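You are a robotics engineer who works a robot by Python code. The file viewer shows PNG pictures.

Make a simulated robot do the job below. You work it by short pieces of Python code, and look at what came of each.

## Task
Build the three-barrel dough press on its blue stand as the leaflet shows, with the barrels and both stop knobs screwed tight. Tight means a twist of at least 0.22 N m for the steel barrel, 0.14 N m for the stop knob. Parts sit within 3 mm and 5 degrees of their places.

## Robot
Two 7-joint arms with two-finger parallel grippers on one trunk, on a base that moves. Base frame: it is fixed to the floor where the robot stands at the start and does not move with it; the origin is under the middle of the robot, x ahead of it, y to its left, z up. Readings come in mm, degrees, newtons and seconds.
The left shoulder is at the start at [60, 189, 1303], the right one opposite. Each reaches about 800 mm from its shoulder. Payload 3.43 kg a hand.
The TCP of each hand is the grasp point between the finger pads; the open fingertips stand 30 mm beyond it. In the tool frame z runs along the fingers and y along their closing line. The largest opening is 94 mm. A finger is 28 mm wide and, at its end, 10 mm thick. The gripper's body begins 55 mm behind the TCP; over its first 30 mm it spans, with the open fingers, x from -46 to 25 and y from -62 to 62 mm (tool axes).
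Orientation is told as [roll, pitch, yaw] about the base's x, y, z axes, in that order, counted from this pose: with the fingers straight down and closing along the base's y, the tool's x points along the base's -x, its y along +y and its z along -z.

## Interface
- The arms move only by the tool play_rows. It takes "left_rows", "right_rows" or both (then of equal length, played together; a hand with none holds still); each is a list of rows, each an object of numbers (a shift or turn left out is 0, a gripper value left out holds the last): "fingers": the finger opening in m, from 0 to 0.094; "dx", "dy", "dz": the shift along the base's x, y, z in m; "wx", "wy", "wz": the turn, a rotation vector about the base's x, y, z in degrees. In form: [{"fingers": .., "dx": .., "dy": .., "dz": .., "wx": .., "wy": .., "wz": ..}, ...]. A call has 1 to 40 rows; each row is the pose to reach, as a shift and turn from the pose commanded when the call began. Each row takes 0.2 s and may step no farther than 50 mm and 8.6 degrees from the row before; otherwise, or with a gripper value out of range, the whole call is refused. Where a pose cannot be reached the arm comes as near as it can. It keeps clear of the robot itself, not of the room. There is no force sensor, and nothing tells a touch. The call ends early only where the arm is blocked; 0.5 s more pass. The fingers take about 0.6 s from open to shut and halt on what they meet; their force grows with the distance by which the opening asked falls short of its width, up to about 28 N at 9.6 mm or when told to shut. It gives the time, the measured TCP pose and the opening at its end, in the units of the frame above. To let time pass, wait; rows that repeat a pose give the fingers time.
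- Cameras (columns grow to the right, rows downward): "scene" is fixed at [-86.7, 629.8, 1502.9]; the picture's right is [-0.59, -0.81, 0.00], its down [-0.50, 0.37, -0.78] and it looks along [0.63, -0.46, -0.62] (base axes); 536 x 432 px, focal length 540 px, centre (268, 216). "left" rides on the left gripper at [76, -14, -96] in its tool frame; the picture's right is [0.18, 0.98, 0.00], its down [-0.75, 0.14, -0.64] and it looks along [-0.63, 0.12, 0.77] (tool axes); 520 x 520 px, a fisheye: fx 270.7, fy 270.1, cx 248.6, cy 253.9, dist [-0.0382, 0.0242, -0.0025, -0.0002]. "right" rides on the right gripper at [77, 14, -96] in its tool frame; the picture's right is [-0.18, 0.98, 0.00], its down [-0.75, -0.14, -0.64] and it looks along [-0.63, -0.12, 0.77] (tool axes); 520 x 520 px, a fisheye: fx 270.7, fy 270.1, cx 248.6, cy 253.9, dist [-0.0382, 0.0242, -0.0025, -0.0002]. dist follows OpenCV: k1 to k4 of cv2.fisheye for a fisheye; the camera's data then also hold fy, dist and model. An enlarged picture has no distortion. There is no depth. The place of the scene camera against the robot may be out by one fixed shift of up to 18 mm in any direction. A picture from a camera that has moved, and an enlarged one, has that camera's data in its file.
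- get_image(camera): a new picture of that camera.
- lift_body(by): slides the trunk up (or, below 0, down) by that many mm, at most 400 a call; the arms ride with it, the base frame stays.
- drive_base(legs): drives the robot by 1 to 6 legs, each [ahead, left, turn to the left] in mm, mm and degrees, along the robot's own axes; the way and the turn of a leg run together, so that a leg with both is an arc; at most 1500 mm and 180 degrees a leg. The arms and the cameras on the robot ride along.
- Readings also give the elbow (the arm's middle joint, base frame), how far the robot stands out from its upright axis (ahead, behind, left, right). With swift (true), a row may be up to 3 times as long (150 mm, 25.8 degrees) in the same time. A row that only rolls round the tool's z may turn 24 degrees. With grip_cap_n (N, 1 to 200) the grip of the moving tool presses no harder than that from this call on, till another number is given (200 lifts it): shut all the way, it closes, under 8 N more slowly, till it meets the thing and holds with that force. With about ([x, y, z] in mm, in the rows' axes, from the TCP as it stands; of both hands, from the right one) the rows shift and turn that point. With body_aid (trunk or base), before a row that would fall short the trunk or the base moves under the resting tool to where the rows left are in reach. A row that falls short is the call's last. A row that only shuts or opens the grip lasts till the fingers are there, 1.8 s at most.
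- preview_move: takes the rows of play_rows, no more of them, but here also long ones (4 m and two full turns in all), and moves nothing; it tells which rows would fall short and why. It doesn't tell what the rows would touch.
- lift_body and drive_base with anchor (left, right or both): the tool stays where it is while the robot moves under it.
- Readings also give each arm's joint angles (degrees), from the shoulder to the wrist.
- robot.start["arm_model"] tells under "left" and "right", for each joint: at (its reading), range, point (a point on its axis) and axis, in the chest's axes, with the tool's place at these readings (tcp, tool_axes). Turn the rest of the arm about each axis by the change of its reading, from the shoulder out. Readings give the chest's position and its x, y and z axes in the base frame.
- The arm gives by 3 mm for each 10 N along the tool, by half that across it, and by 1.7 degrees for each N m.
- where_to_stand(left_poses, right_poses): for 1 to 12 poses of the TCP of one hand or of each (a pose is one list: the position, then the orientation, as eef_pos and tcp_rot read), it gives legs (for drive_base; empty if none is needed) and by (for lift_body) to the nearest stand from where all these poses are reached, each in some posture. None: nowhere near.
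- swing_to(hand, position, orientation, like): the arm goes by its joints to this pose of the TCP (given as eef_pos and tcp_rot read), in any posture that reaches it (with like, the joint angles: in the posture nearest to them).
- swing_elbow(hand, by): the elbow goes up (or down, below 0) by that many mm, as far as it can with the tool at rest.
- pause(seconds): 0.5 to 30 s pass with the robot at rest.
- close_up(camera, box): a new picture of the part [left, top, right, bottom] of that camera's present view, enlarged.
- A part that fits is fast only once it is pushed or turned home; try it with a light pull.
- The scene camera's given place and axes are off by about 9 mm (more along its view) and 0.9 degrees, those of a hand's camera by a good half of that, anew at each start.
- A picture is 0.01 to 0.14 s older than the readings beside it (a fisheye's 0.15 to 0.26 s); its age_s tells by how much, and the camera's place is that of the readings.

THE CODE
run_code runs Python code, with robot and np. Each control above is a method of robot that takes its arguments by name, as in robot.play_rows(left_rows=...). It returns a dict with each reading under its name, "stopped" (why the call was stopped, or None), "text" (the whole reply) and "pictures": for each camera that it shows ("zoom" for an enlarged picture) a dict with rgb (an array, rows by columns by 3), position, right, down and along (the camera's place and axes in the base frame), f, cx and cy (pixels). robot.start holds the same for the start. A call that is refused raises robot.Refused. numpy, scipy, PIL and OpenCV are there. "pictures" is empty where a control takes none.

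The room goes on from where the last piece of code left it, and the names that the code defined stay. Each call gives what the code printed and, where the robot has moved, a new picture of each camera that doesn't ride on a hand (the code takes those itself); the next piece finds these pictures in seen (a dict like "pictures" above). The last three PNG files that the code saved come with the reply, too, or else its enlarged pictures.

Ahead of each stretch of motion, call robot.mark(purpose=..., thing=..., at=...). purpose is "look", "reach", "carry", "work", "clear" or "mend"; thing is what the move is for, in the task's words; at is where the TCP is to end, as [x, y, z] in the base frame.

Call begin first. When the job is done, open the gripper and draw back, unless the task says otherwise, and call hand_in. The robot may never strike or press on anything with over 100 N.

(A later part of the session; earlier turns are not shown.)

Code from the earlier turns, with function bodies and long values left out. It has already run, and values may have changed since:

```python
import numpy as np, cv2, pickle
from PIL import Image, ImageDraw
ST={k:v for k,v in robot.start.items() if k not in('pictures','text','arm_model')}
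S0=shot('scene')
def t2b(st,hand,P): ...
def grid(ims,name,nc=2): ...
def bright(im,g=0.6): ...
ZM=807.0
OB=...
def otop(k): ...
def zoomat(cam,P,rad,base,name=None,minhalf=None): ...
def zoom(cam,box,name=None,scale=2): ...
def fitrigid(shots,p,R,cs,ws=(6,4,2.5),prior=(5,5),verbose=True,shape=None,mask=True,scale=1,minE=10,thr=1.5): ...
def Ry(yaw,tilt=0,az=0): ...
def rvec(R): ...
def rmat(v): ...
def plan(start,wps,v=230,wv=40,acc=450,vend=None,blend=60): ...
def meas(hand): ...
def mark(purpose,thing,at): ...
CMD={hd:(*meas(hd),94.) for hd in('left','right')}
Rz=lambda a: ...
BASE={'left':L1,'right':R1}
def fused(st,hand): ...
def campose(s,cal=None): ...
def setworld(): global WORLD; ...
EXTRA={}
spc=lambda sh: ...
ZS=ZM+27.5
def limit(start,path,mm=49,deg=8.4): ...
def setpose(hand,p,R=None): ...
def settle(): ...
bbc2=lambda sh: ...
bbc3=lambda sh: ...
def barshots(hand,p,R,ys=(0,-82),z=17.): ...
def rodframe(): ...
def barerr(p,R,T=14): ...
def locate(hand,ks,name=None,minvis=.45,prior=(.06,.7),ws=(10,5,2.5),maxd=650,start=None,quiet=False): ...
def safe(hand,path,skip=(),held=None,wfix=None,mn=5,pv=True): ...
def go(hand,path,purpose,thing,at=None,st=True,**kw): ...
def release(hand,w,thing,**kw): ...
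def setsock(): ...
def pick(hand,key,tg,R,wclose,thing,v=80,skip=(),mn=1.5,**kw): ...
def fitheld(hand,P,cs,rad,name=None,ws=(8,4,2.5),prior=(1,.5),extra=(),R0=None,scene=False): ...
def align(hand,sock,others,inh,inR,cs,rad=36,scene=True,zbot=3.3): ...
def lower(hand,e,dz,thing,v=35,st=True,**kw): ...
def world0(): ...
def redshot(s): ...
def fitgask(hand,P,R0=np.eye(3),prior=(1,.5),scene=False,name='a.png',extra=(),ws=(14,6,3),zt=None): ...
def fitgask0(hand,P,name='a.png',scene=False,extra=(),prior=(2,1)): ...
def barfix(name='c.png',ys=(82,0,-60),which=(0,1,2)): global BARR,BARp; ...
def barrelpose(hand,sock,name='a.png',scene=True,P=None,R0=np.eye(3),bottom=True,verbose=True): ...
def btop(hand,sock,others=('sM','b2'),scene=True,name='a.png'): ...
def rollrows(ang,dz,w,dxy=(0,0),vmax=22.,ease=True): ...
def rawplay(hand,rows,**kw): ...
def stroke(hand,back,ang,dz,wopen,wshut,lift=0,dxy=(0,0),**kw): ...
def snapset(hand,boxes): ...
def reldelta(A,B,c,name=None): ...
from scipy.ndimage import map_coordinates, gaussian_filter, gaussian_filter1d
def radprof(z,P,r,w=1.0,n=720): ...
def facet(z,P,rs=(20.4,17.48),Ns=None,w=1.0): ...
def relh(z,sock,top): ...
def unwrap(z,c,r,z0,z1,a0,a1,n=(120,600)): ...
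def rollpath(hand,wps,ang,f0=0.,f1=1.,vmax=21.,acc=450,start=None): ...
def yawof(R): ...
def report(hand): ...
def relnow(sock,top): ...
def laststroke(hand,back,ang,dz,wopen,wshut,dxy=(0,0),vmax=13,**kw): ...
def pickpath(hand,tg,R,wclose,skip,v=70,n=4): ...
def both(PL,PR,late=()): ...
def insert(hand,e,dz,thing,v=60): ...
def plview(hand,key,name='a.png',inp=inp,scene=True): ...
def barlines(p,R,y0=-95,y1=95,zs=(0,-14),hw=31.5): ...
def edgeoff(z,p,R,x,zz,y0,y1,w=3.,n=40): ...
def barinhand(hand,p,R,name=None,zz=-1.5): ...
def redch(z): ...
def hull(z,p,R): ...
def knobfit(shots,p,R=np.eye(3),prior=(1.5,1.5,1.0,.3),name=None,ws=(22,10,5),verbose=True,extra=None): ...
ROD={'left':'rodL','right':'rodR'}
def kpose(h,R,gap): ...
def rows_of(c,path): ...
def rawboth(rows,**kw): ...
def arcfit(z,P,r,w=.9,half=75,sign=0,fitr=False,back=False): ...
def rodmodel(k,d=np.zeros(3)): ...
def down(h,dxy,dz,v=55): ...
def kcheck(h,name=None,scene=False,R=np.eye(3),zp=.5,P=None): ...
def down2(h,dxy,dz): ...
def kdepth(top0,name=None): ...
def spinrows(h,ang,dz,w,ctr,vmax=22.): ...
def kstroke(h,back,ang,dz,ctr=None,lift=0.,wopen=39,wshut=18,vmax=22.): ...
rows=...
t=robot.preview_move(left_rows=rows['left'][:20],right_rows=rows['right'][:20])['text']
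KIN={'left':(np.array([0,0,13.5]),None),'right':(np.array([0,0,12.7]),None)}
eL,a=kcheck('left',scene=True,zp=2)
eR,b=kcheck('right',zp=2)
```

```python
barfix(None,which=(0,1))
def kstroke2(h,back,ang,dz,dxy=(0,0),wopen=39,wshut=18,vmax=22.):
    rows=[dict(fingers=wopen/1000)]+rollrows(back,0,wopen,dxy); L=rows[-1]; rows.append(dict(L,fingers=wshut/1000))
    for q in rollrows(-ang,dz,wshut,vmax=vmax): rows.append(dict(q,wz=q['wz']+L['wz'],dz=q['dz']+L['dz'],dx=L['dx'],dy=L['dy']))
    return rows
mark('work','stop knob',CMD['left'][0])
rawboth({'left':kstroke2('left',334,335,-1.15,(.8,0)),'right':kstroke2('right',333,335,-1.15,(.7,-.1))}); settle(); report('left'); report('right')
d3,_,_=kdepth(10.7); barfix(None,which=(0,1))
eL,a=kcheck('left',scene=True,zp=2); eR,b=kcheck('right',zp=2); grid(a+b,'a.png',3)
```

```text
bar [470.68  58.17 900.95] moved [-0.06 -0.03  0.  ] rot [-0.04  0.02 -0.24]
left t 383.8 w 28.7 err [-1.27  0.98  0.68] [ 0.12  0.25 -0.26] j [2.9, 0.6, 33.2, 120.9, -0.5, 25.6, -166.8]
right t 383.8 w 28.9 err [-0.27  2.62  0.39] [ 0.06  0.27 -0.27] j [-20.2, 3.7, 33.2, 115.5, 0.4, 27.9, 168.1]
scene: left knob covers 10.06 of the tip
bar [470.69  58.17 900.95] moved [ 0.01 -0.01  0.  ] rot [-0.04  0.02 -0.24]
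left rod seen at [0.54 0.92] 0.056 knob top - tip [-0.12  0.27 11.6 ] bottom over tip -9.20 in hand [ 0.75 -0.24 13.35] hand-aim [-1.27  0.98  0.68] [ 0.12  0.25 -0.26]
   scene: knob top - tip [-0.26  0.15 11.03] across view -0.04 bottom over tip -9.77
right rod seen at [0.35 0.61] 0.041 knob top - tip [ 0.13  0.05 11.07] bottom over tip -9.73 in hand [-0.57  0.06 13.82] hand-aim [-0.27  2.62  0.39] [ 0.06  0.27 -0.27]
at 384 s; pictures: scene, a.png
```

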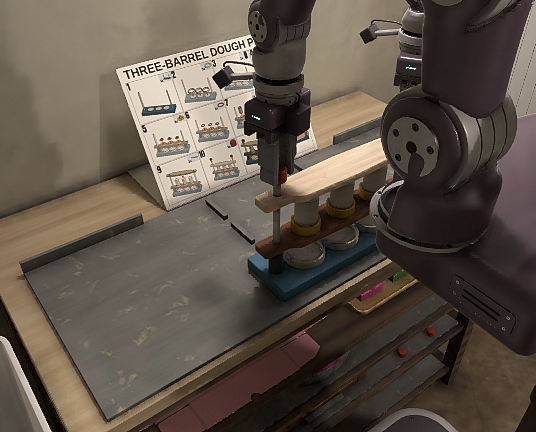

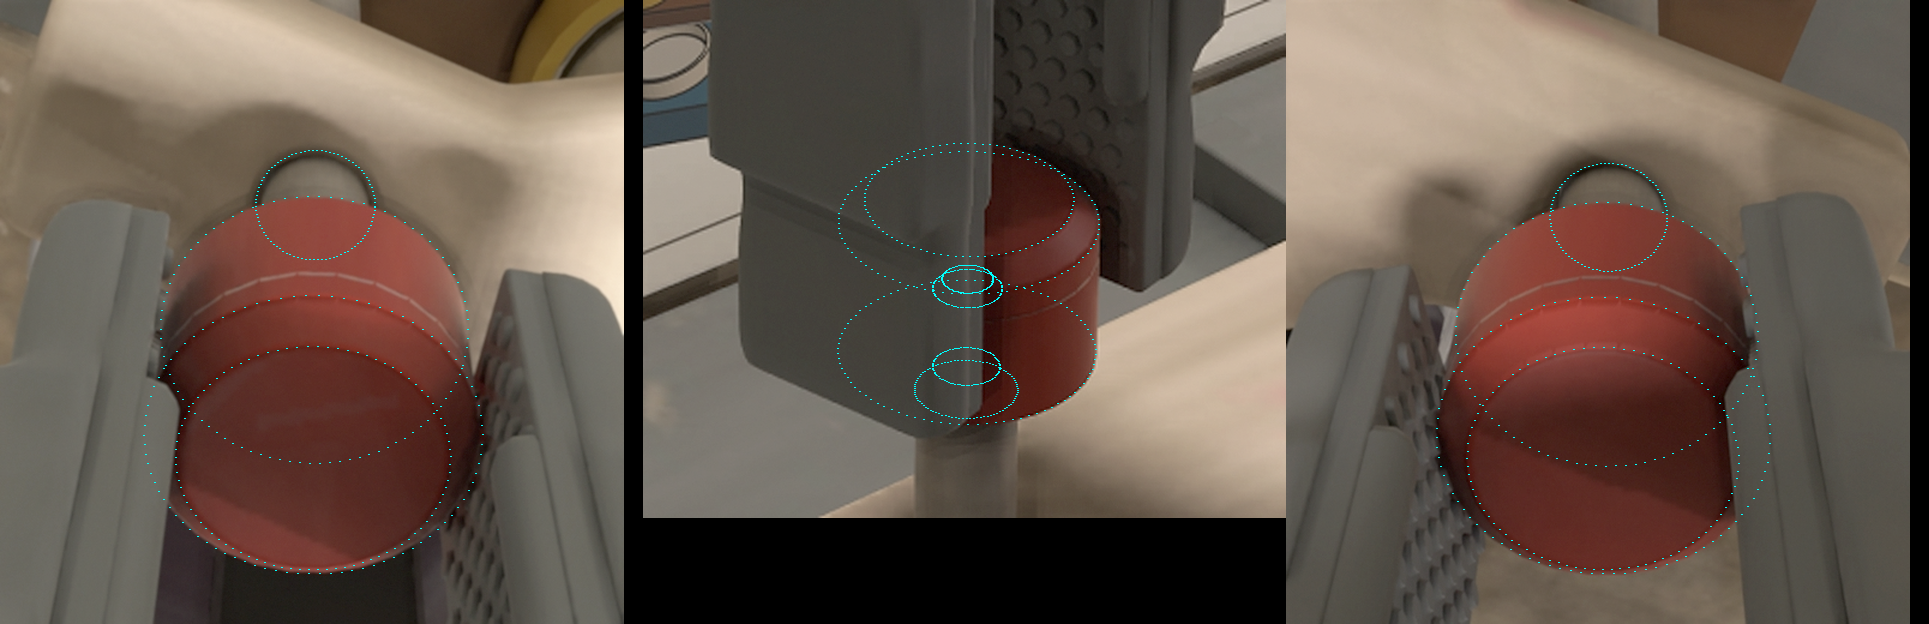

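```python
mark('work','stop knob',CMD['left'][0])
rawboth({'left':kstroke2('left',335,335,-1.15,(.2,.1)),'right':kstroke2('right',335,335,-1.15,(-.2,.2))}); settle(); report('left'); report('right')
d4,_,_=kdepth(9.6); barfix(None,which=(0,1))
eL,a=kcheck('left',scene=True,zp=2); eR,b=kcheck('right',zp=2); grid(a+b,'a.png',3)
```

```text
left t 392.9 w 28.8 err [-1.03  0.42  1.05] [ 0.25 -0.23 -0.15] j [3.0, 0.9, 32.7, 121.5, -0.6, 24.8, -166.7]
right t 392.9 w 28.9 err [-0.32  2.36  1.03] [-0.13  0.26 -0.11] j [-20.5, 4.1, 32.8, 115.7, -0.1, 27.6, 168.8]
scene: left knob covers 11.26 of the tip
bar [470.7   58.15 900.95] moved [ 0.01 -0.02  0.  ] rot [-0.04  0.02 -0.23]
left rod seen at [0.27 0.32] 0.063 knob top - tip [-0.32  0.16 10.02] bottom over tip -10.78 in hand [-0.31 -0.24 14.15] hand-aim [-1.03  0.42  1.05] [ 0.25 -0.23 -0.15]
   scene: knob top - tip [-0.34  0.17  9.89] across view -0.07 bottom over tip -10.91
right rod seen at [0.02 0.55] 0.04 knob top - tip [ 0.48  0.19 10.71] bottom over tip -10.09 in hand [-0.25  0.05 13.68] hand-aim [-0.32  2.36  1.03] [-0.13  0.26 -0.11]
at 393 s; pictures: scene, a.png
```

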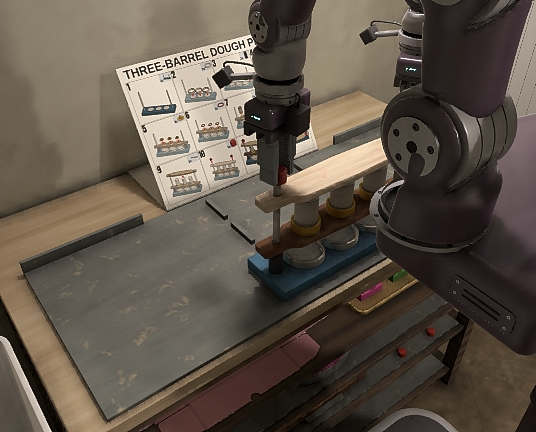

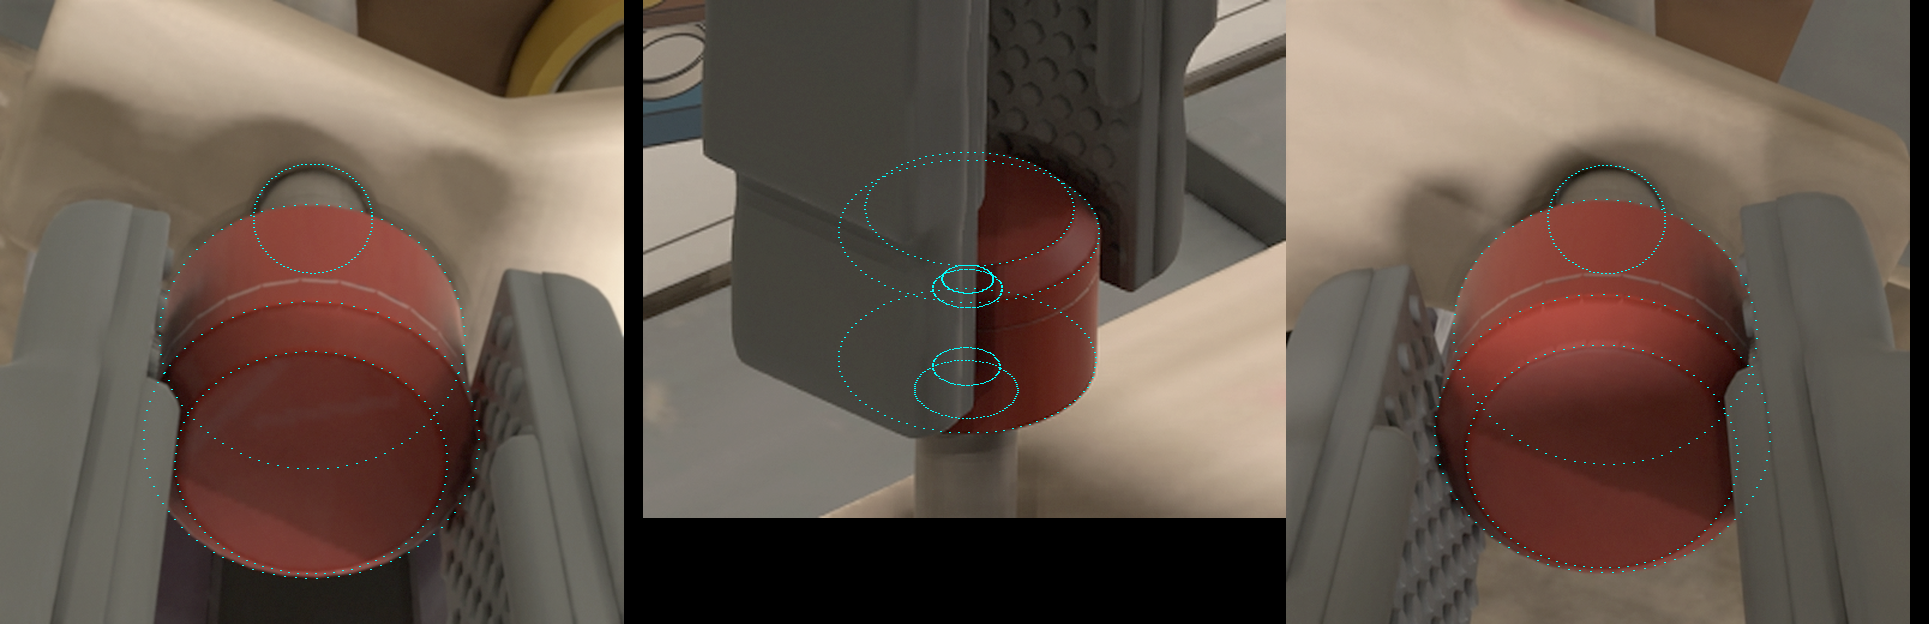

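```python
mark('work','stop knob',CMD['left'][0])
rawboth({'left':kstroke2('left',280,200,-.4,vmax=15),'right':kstroke2('right',280,200,-.4,vmax=15)})
for h in ROD: print(h,'lag at end',rvec(fused(ST,h)[0]@CMD[h][1].T))
settle(); report('left'); report('right')
d5,_,_=kdepth(9.1); barfix(None,which=(0,1))
eL,a=kcheck('left',scene=True,zp=2); eR,b=kcheck('right',zp=2); grid(a+b,'a.png',3)
def kfacet(h,Ns=(24,)):
    P=t2b(ST,h,KIN[h][0]); z=zoomat(h,P-[0,0,8],20,BASE[h]); Pk,_=knobfit([z],P,prior=(1,1,2,.3),verbose=False)
    o=campose(z)[1]; a0=np.degrees(np.arctan2(*(o-Pk)[[1,0]])); U=unwrap(z,Pk,14.9,Pk[2]-9,Pk[2]-1,a0-55,a0+55,n=(80,440)); th=np.radians(np.linspace(a0-55,a0+55,440))
    H=gaussian_filter(U,(1,1))-gaussian_filter(U,(6,1)); k=H[5:-5].argmax(0)+5; s=H[k,np.arange(440)]; s=s-gaussian_filter1d(s,40)
    out={N:(round(abs((s*np.exp(1j*N*th)).mean()),2),round(np.degrees(np.angle((-s*np.exp(1j*N*th)).mean()))/N%(360/N),1)) for N in Ns}
    return out,Image.fromarray(np.clip((U-U.min())/(np.ptp(U))*255,0,255).astype(np.uint8)).convert('RGB').resize((1320,240))
ims=[]
for h in ROD:
    o,im=kfacet(h,(16,20,24,28,32)); print(h,o); ims.append(im)
grid(ims,'b.png',1)
```

```text
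left lag at end [-0.16  0.33  0.39]
right lag at end [-0.42  0.01  0.21]
left t 400.9 w 28.4 err [-1.3  -1.13  1.52] [-0.09  0.31  0.33] j [3.3, 1.3, 32.4, 121.3, 0.4, 25.3, -87.4]
right t 400.9 w 28.8 err [-0.63  0.81  1.01] [-0.42  0.    0.22] j [-20.8, 4.2, 32.7, 116.0, -0.9, 27.3, 89.4]
scene: left knob covers 11.55 of the tip
bar [470.72  58.16 900.95] moved [0.01 0.01 0.  ] rot [-0.04  0.03 -0.24]
left rod seen at [-0.47 -0.56] 0.035 knob top - tip [ 0.21 -0.62  8.07] bottom over tip -12.73 in hand [ 0.14 -0.14 16.17] hand-aim [-1.3  -1.13  1.52] [-0.09  0.31  0.33]
   scene: knob top - tip [ 0.37 -0.42  8.85] across view -0.10 bottom over tip -11.95
right rod seen at [ 0.28 -0.61] 0.035 knob top - tip [ 0.08  0.27 10.06] bottom over tip -10.74 in hand [ 0.39  0.07 13.91] hand-aim [-0.63  0.81  1.01] [-0.42  0.    0.22]
left {16: (np.float64(0.16), np.float64(22.2)), 20: (np.float64(0.09), np.float64(1.3)), 24: (np.float64(0.24), np.float64(10.2)), 28: (np.float64(0.51), np.float64(11.2)), 32: (np.float64(0.19), np.float64(6.5))}
right {16: (np.float64(0.21), np.float64(1.8)), 20: (np.float64(0.22), np.float64(10.3)), 24: (np.float64(0.28), np.float64(11.9)), 28: (np.float64(1.08), np.float64(10.1)), 32: (np.float64(0.23), np.float64(4.2))}
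at 401 s; pictures: scene, a.png, b.png
```

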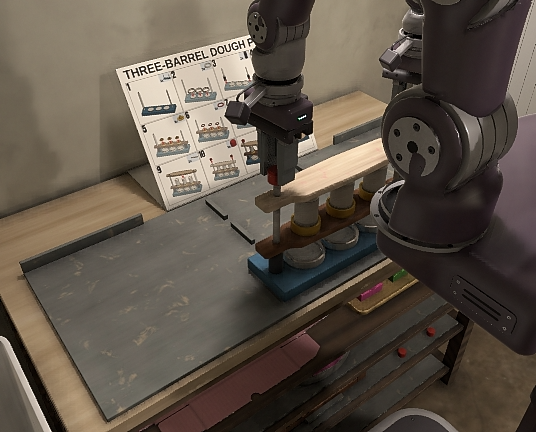

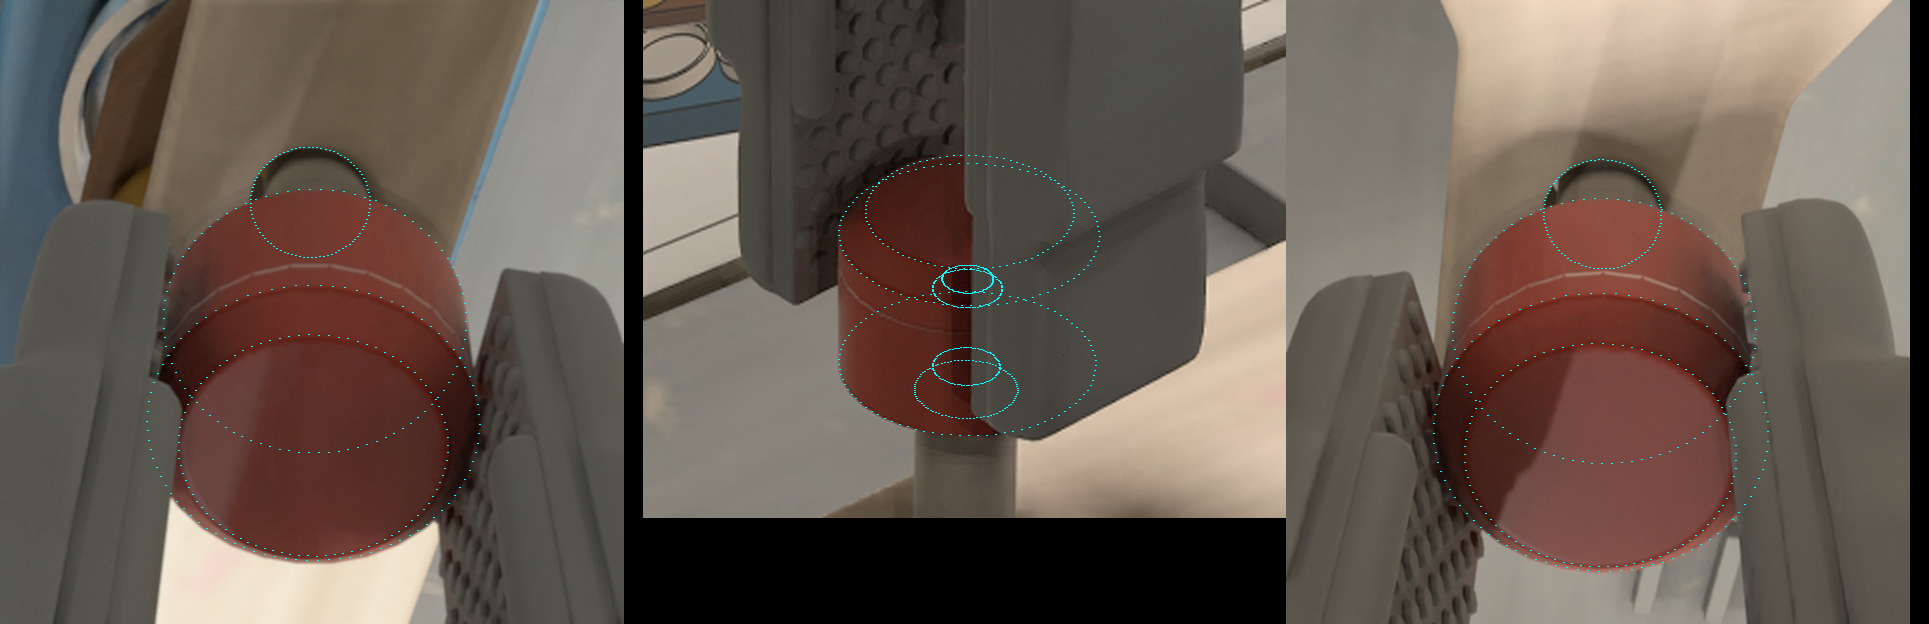

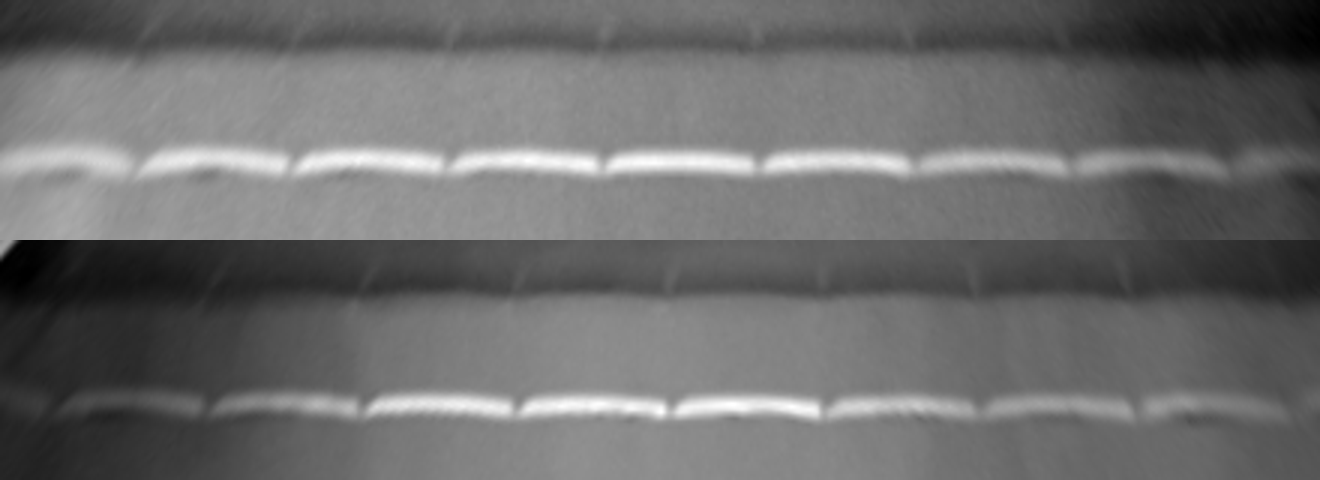

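```python
mark('work','stop knob',CMD['left'][0])
rawboth({h:rollrows(-19.3,0,18,vmax=8) for h in ROD})
for h in ROD: print(h,'lag at end',rvec(fused(ST,h)[0]@CMD[h][1].T))
settle(); report('left'); report('right')
d6,_,_=kdepth(9.1); barfix(None,which=(0,1))
ims=[]
for h in ROD:
    o,im=kfacet(h,(28,)); print(h,o); ims.append(im)
grid(ims,'b.png',1)
grid([Image.fromarray(robot.get_image(camera=h)['pictures'][h]['rgb']).resize((780,780)) for h in ROD],'a.png',2)
```

```text
left lag at end [-0.01  0.27  0.26]
right lag at end [-0.41  0.35  0.52]
left t 402.5 w 28.8 err [-1.06  0.2   1.89] [-0.02  0.23  0.14] j [3.3, 1.2, 32.4, 121.5, 0.0, 25.2, -106.5]
right t 402.5 w 28.8 err [-0.68  0.82  0.79] [-0.41  0.38  0.51] j [-20.6, 4.3, 32.7, 115.8, -0.5, 27.7, 107.9]
scene: left knob covers 11.50 of the tip
bar [470.72  58.16 900.95] moved [0.01 0.   0.  ] rot [-0.04  0.03 -0.24]
left {28: (np.float64(0.63), np.float64(10.7))}
right {28: (np.float64(0.62), np.float64(10.4))}
at 402 s; pictures: scene, b.png, a.png
```

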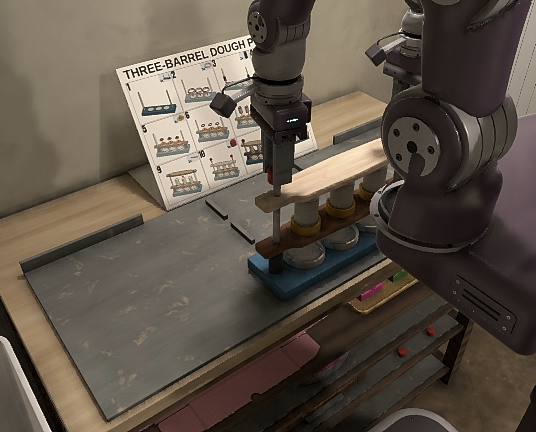

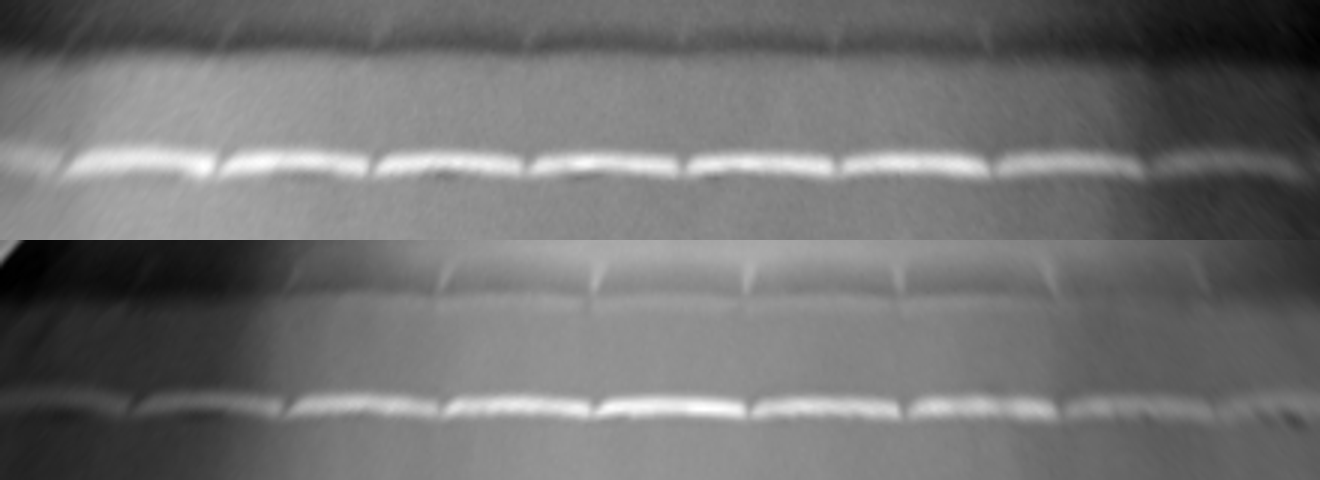

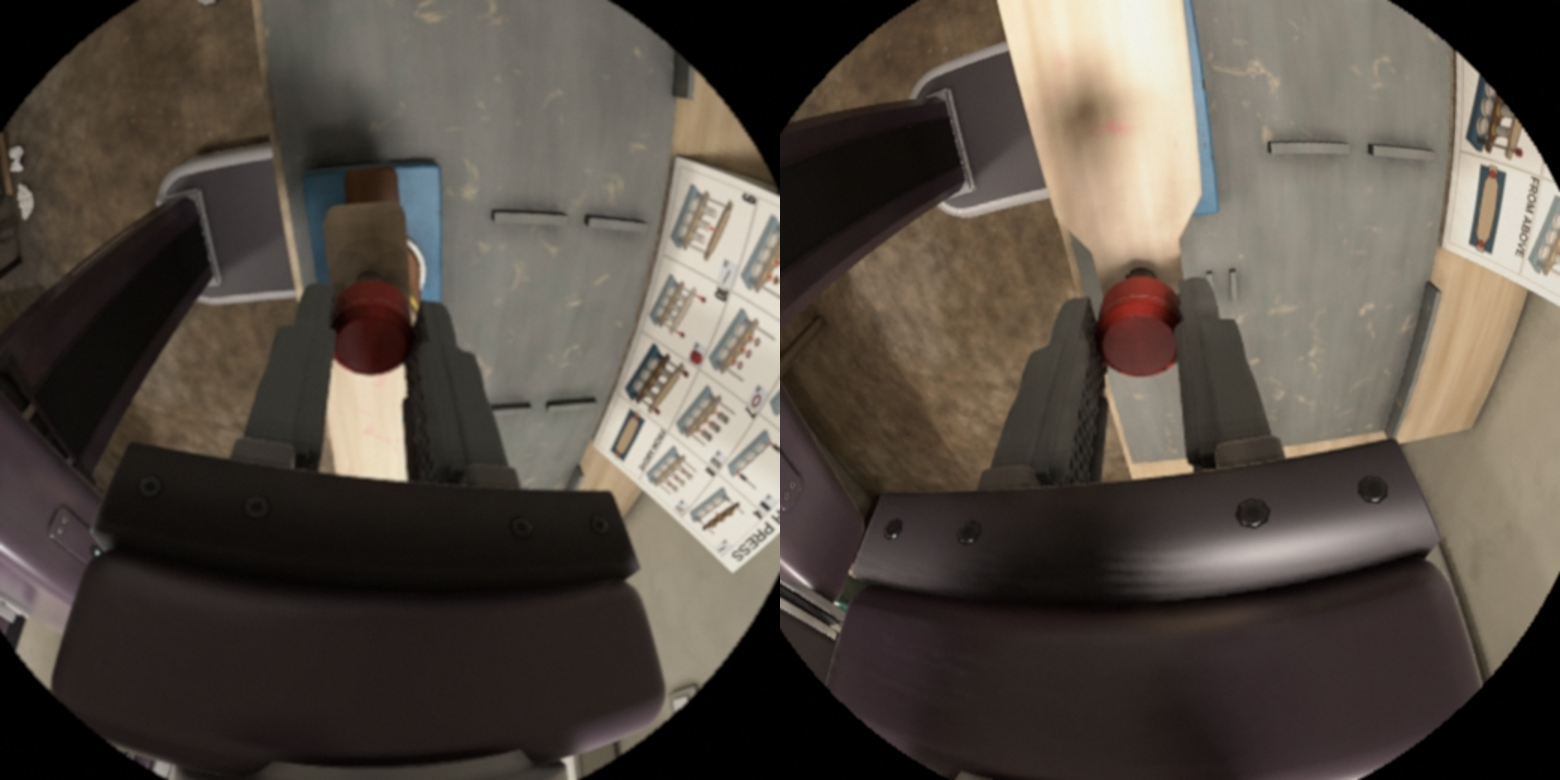

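```python
BK={'left':[(190,0,280,90,ZM),(290,20,380,110,ZM),(300,110,390,200,ZM),(360,110,440,190,ZM),(320,220,410,310,ZM),(195,100,295,200,ZS),(70,10,160,100,0),(0,70,90,160,0),(100,205,180,285,0)],
    'right':[(290,10,380,100,ZM),(320,70,410,160,ZM),(370,60,440,130,ZM),(300,160,390,250,ZM),(330,210,410,290,ZM),(150,10,260,120,998),(60,10,140,80,0),(20,190,110,280,0),(90,160,170,240,0)]}
SA={h:snapset(h,BK[h]) for h in ROD}
mark('clear','stop knob',CMD['left'][0]); rawboth({h:[dict(fingers=.046)] for h in ROD}); settle()
for h in ROD: print(h,end=' '); reldelta(SA[h],snapset(h,BK[h]),meas(h)[0])
ims=[]
for h in ROD:
    o,im=kfacet(h,(28,)); print(h,o)
d7,_,_=kdepth(9.2)
eL,a=kcheck('left',scene=True,zp=2); eR,b=kcheck('right',zp=2); grid(a+b,'a.png',3)
```

```text
left turn [-0.02  0.04 -0.52] shift [ 0.64  0.39 -0.36] sd [0.01 0.01 0.01 0.05 0.08 0.07] n 66 med 0.006
right turn [-0.01  0.09 -0.5 ] shift [ 0.7   0.37 -0.25] sd [0.01 0.01 0.01 0.04 0.07 0.07] n 78 med 0.005
left {28: (np.float64(0.39), np.float64(10.8))}
right {28: (np.float64(0.66), np.float64(10.6))}
scene: left knob covers 11.50 of the tip
left rod seen at [-0.15  0.32] 0.036 knob top - tip [ 0.02 -0.49  8.15] bottom over tip -12.65 in hand [-0.66 -0.79 15.87] hand-aim [-0.4   0.46  1.29] [-0.09  0.38 -0.32]
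   scene: knob top - tip [ 0.21 -0.28  9.05] across view -0.09 bottom over tip -11.75
right rod seen at [0.29 0.09] 0.072 knob top - tip [0.04 0.1  9.62] bottom over tip -11.18 in hand [ 0.09 -0.67 13.56] hand-aim [0.04 1.65 0.21] [-0.43  0.45  0.04]
at 404 s; pictures: scene, a.png
```

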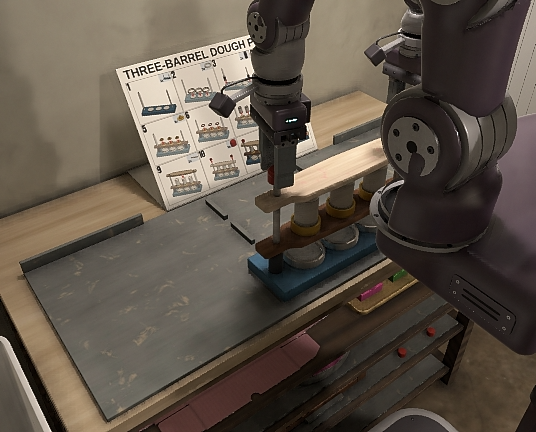

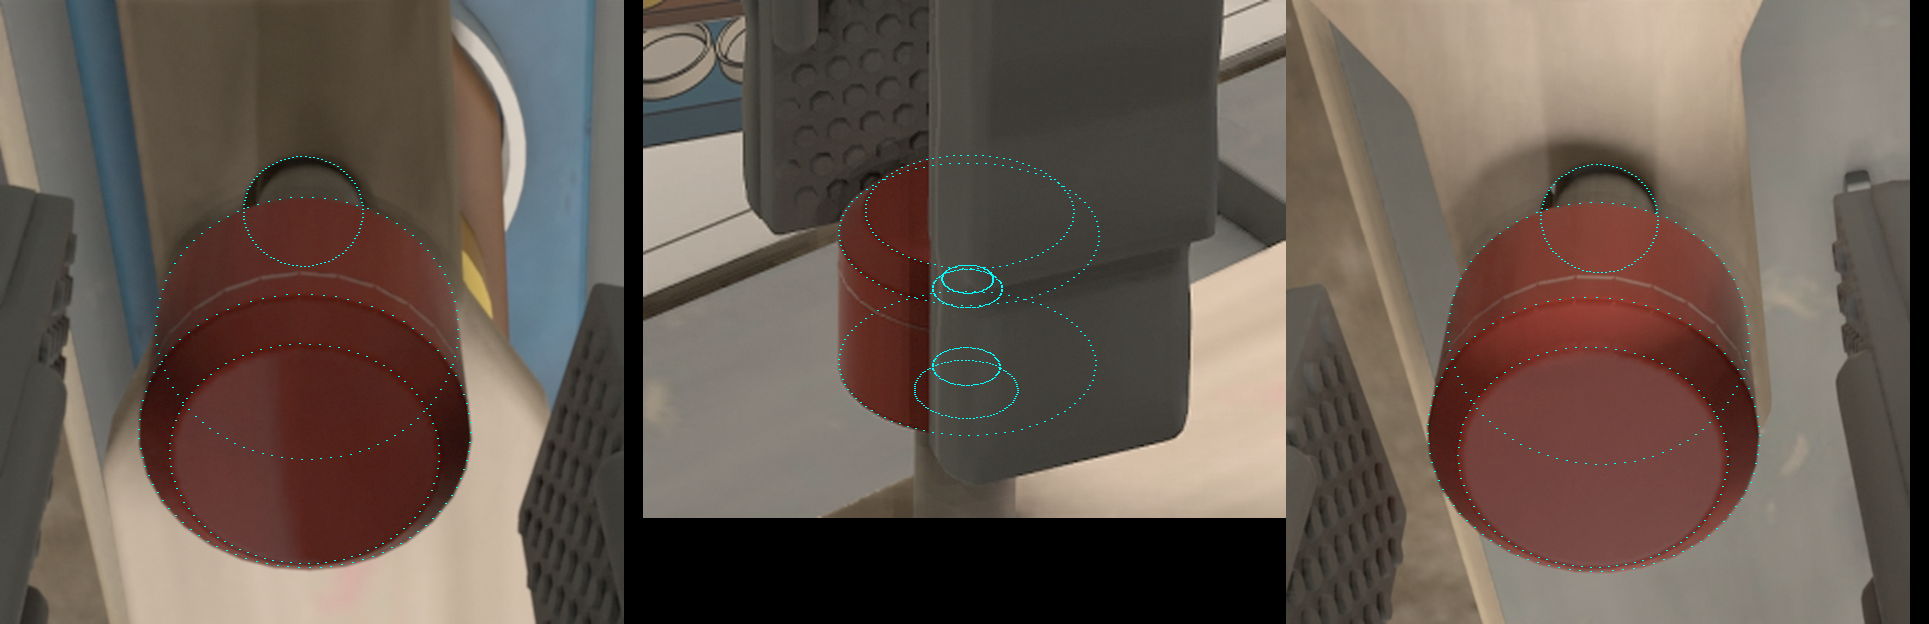

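```python
for h,k in ROD.items(): EXTRA['K'+h]=('c',list(OB[k][1:3]),15,1024,1046)
setworld()
c=CMD['left'][0]; PL=plan(CMD['left'],[dict(p=c+[0,0,45],b=20,w=56),dict(p=[525,385,1125],R=Ry(-115),w=80)])
c=CMD['right'][0]; PR=plan(CMD['right'],[dict(p=c+[0,0,45],b=20,w=56),dict(p=[490,-265,1125],w=80)])
safe('left',PL,mn=4); safe('right',PR,mn=4)
mark('clear','dough press',PL[-1][0]); both(PL,PR)
zs=[zoomat('scene',np.array([470,70,930.]),200,S0),zoomat('left',np.array([470,80,930.]),170,BASE['left'])]
grid([bright(Image.fromarray(z['rgb']).resize((int(z['rgb'].shape[1]*1.8),int(z['rgb'].shape[0]*1.8)),Image.LANCZOS),.8) for z in zs],'a.png',2)
zl=zoom('scene',[150,110,330,200]); zl2=zoom('scene',[235,118,320,178])
grid([bright(Image.fromarray(z['rgb']).resize((int(z['rgb'].shape[1]*1.8),int(z['rgb'].shape[0]*1.8)),Image.LANCZOS),.8) for z in (zl,zl2)],'b.png',2)
```

```text
8 rows [(7.1, ('Kleft', 'fing'), 0), (16.1, ('rodL', 'fing'), 0), (33.5, ('TB', 'fing'), 0), (54.7, ('B1', 'fing'), 0)]
8 rows [(7.3, ('Kright', 'fing'), 0), (16.3, ('rodR', 'fing'), 0), (33.5, ('TB', 'fing'), 0), (58.6, ('B3', 'fing'), 0)]
8 rows, hands apart 293
left t 406.9 w 79.9 err [ 0.05 -1.05 -0.39] [ 0.17  0.13 -0.1 ] j [31.0, 13.6, 20.5, 99.2, -0.2, 46.7, -146.0]
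right t 406.9 w 79.9 err [0.17 2.46 0.4 ] [-0.47  0.39  0.11] j [14.3, -1.3, 25.8, 115.2, -0.8, 40.6, 73.6]
at 407 s; pictures: scene, a.png, b.png
```

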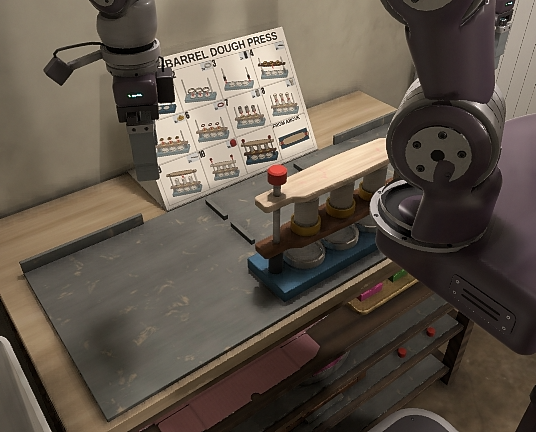

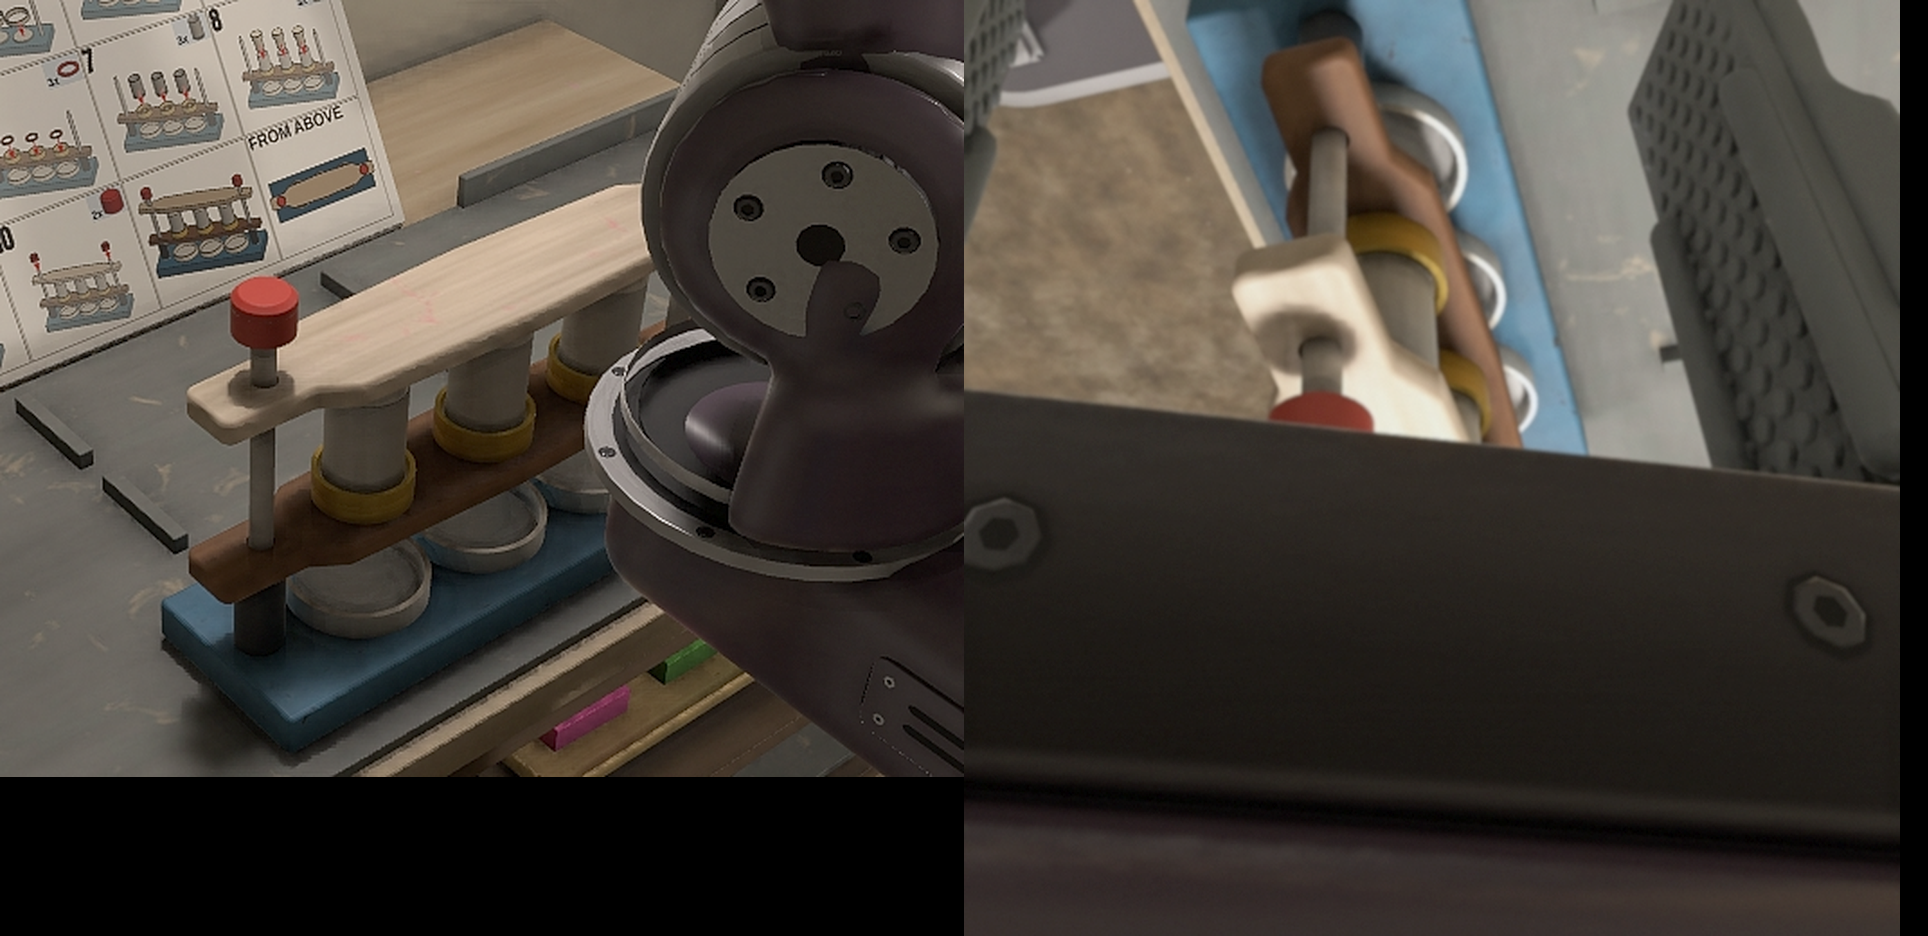

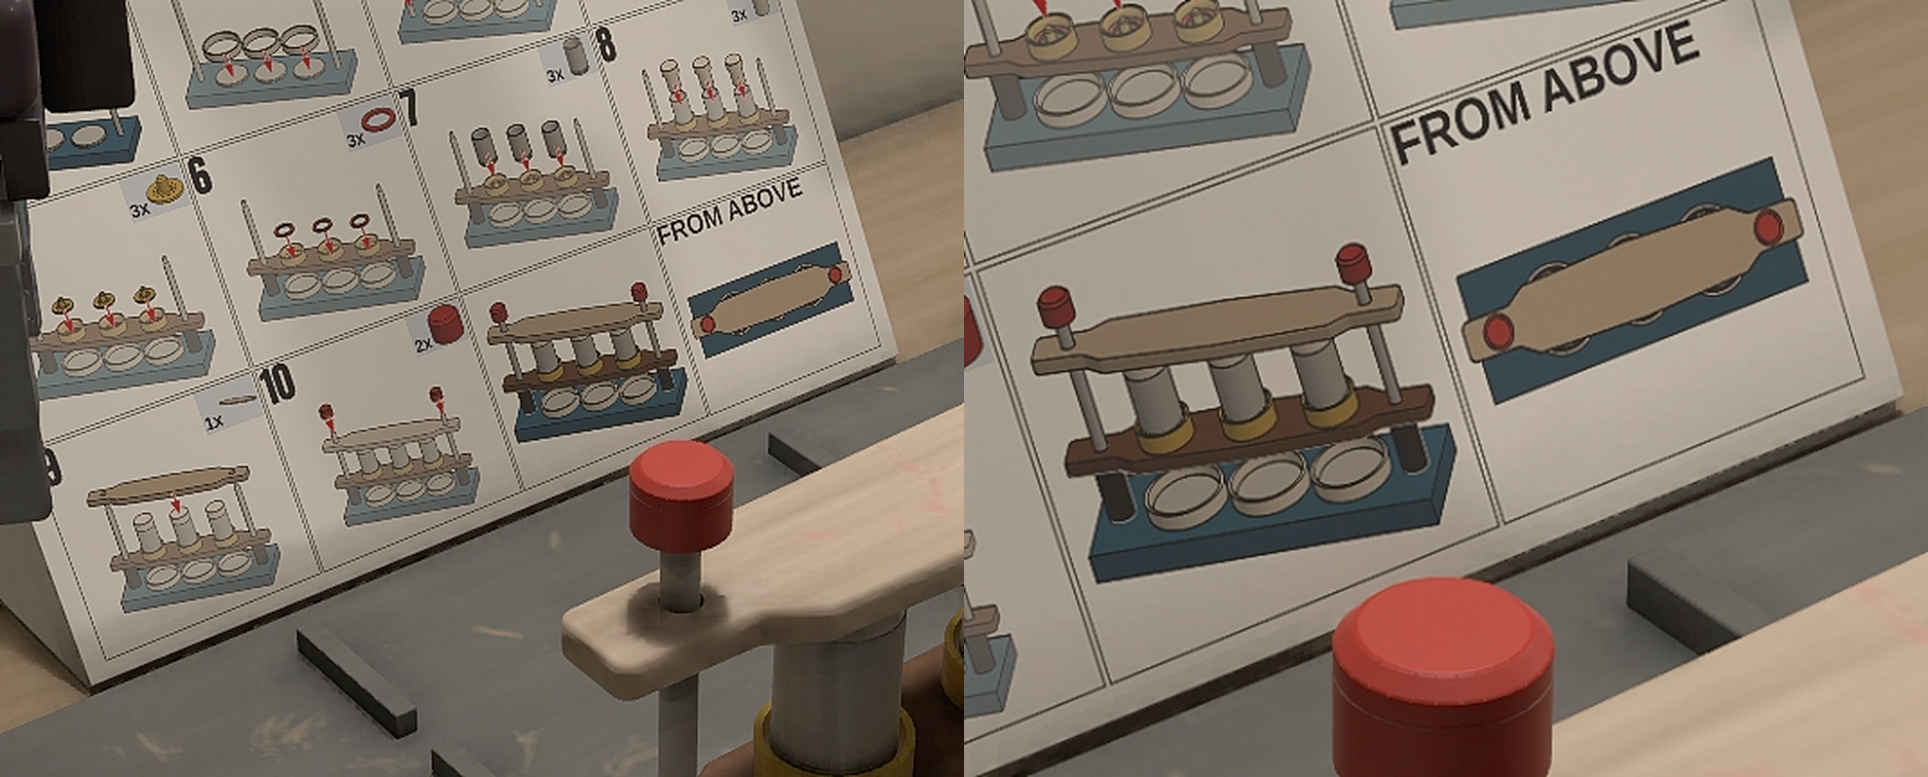

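```python
kdepth(9.2); barfix(None,which=(0,1))
_=locate('left',['ringL','ringM','ringR','sL'],'a.png',minvis=.1)
ims=[]
for k,pk in(('ringL','padL'),('ringM','padM'),('ringR','padR')):
    ss=[zoomat('scene',otop(k),48,S0),zoomat('left',otop(k),48,BASE['left'])]
    p,R,_,im=fitrigid(ss,otop(k),np.eye(3),lambda sh:[([0,0,0],38.46,1),([0,0,0],35.22,-1)],prior=(1.5,.3),ws=(6,4,2.5),verbose=False); ims+=im
    print(k,'off its pad',(p[:2]-OB[pk][1:3]).round(2),'height change %.2f'%(p[2]-otop(k)[2]),'tilt',np.degrees(R[:2,2]).round(2))
grid(ims,'b.png',3)
t=otop('rodL')+[-.65,0,-38.1]; z=zoomat('scene',t,14,S0,minhalf=24); print('top bar hole',arcfit(z,t,6.64,1.5,half=85,sign=1))
```

```text
scene: left knob covers 11.49 of the tip
bar [470.71  58.17 900.95] moved [-0.01  0.01  0.  ] rot [-0.03  0.03 -0.24]
left adj [-0.03  0.02  0.03  0.15 -0.43  0.73] vs aim [ 0.19 -1.48  0.33] [ 0.14  0.14 -0.06] [('ringL', 38, 0.36), ('ringL', 39, 0.4), ('ringM', 36, 0.33), ('ringM', 35, 0.59), ('ringR', 27, 0.09), ('ringR', 23, 0.31), ('sL', 50, 0.4)]
ringL off its pad [0.24 0.58] height change 0.02 tilt [ 0.08 -0.  ]
ringM off its pad [-0.05 -0.49] height change -0.00 tilt [0.11 0.02]
ringR off its pad [0.26 0.58] height change 0.85 tilt [-0.25 -0.02]
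top bar hole (array([-0.15,  0.11]), np.float64(6.64), 0.032)
at 407 s; pictures: a.png, b.png
```

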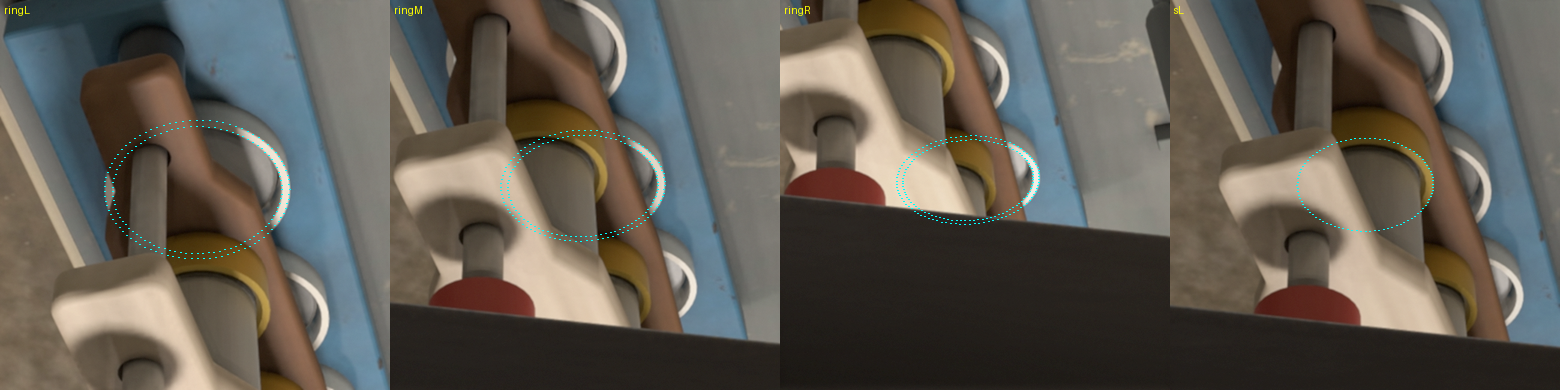

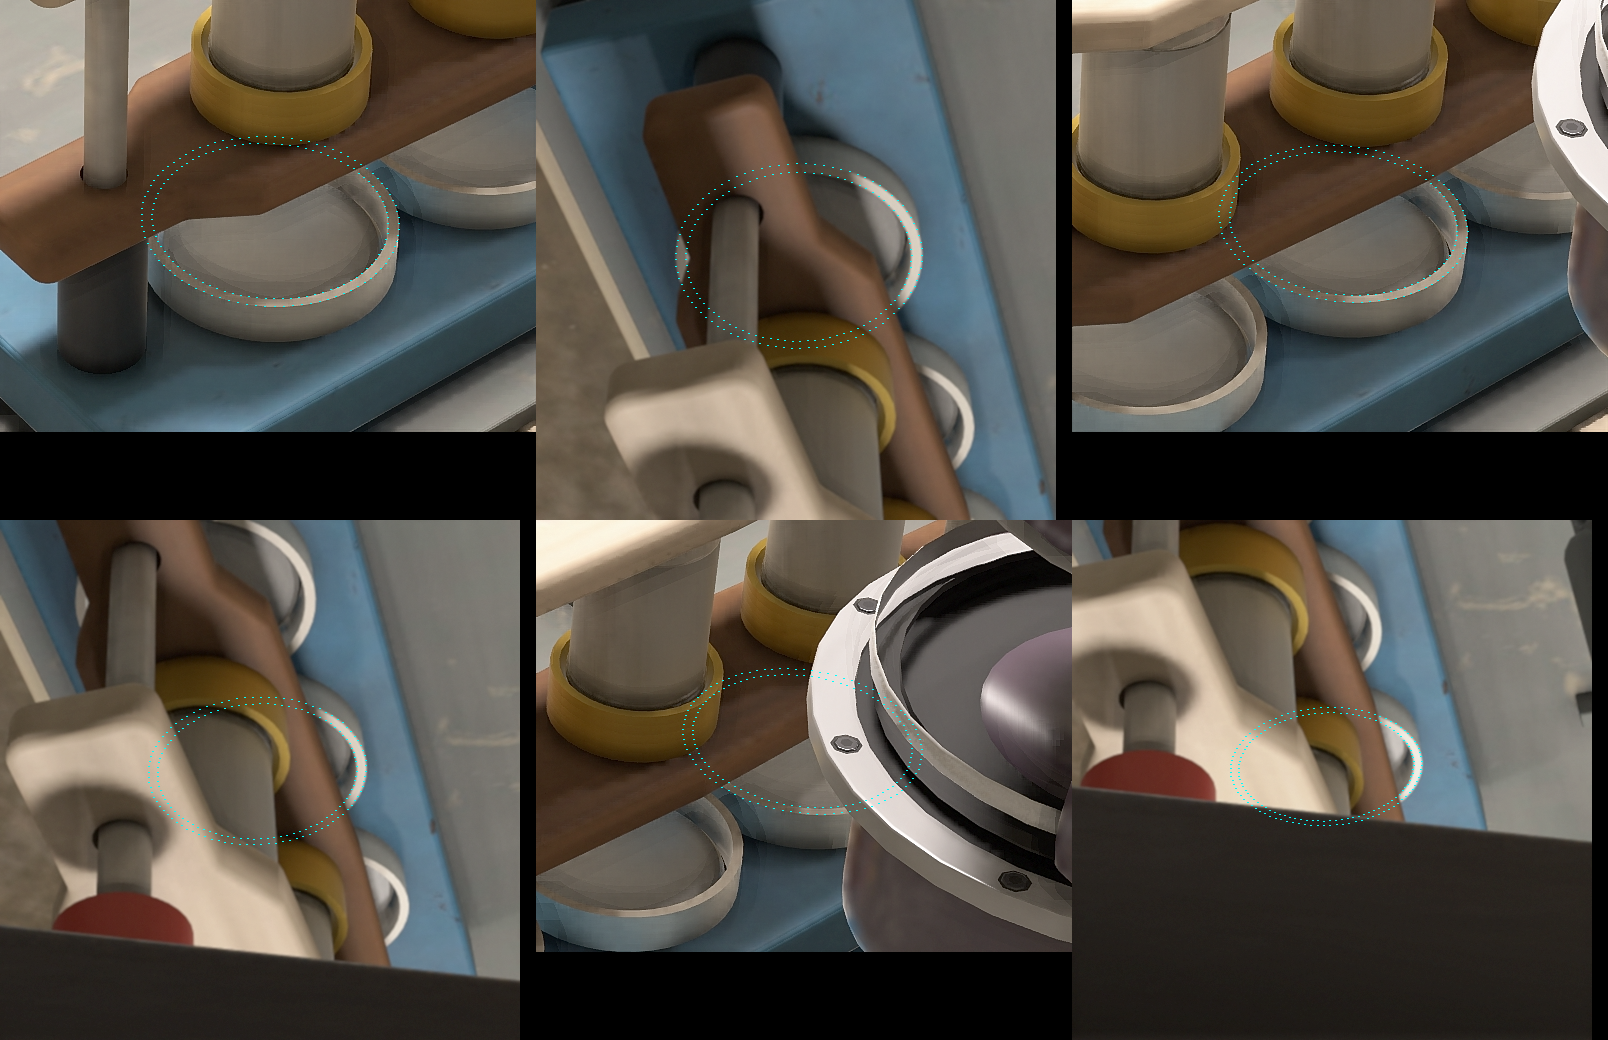

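Request:
hand_in()

```text
Handed in.
```

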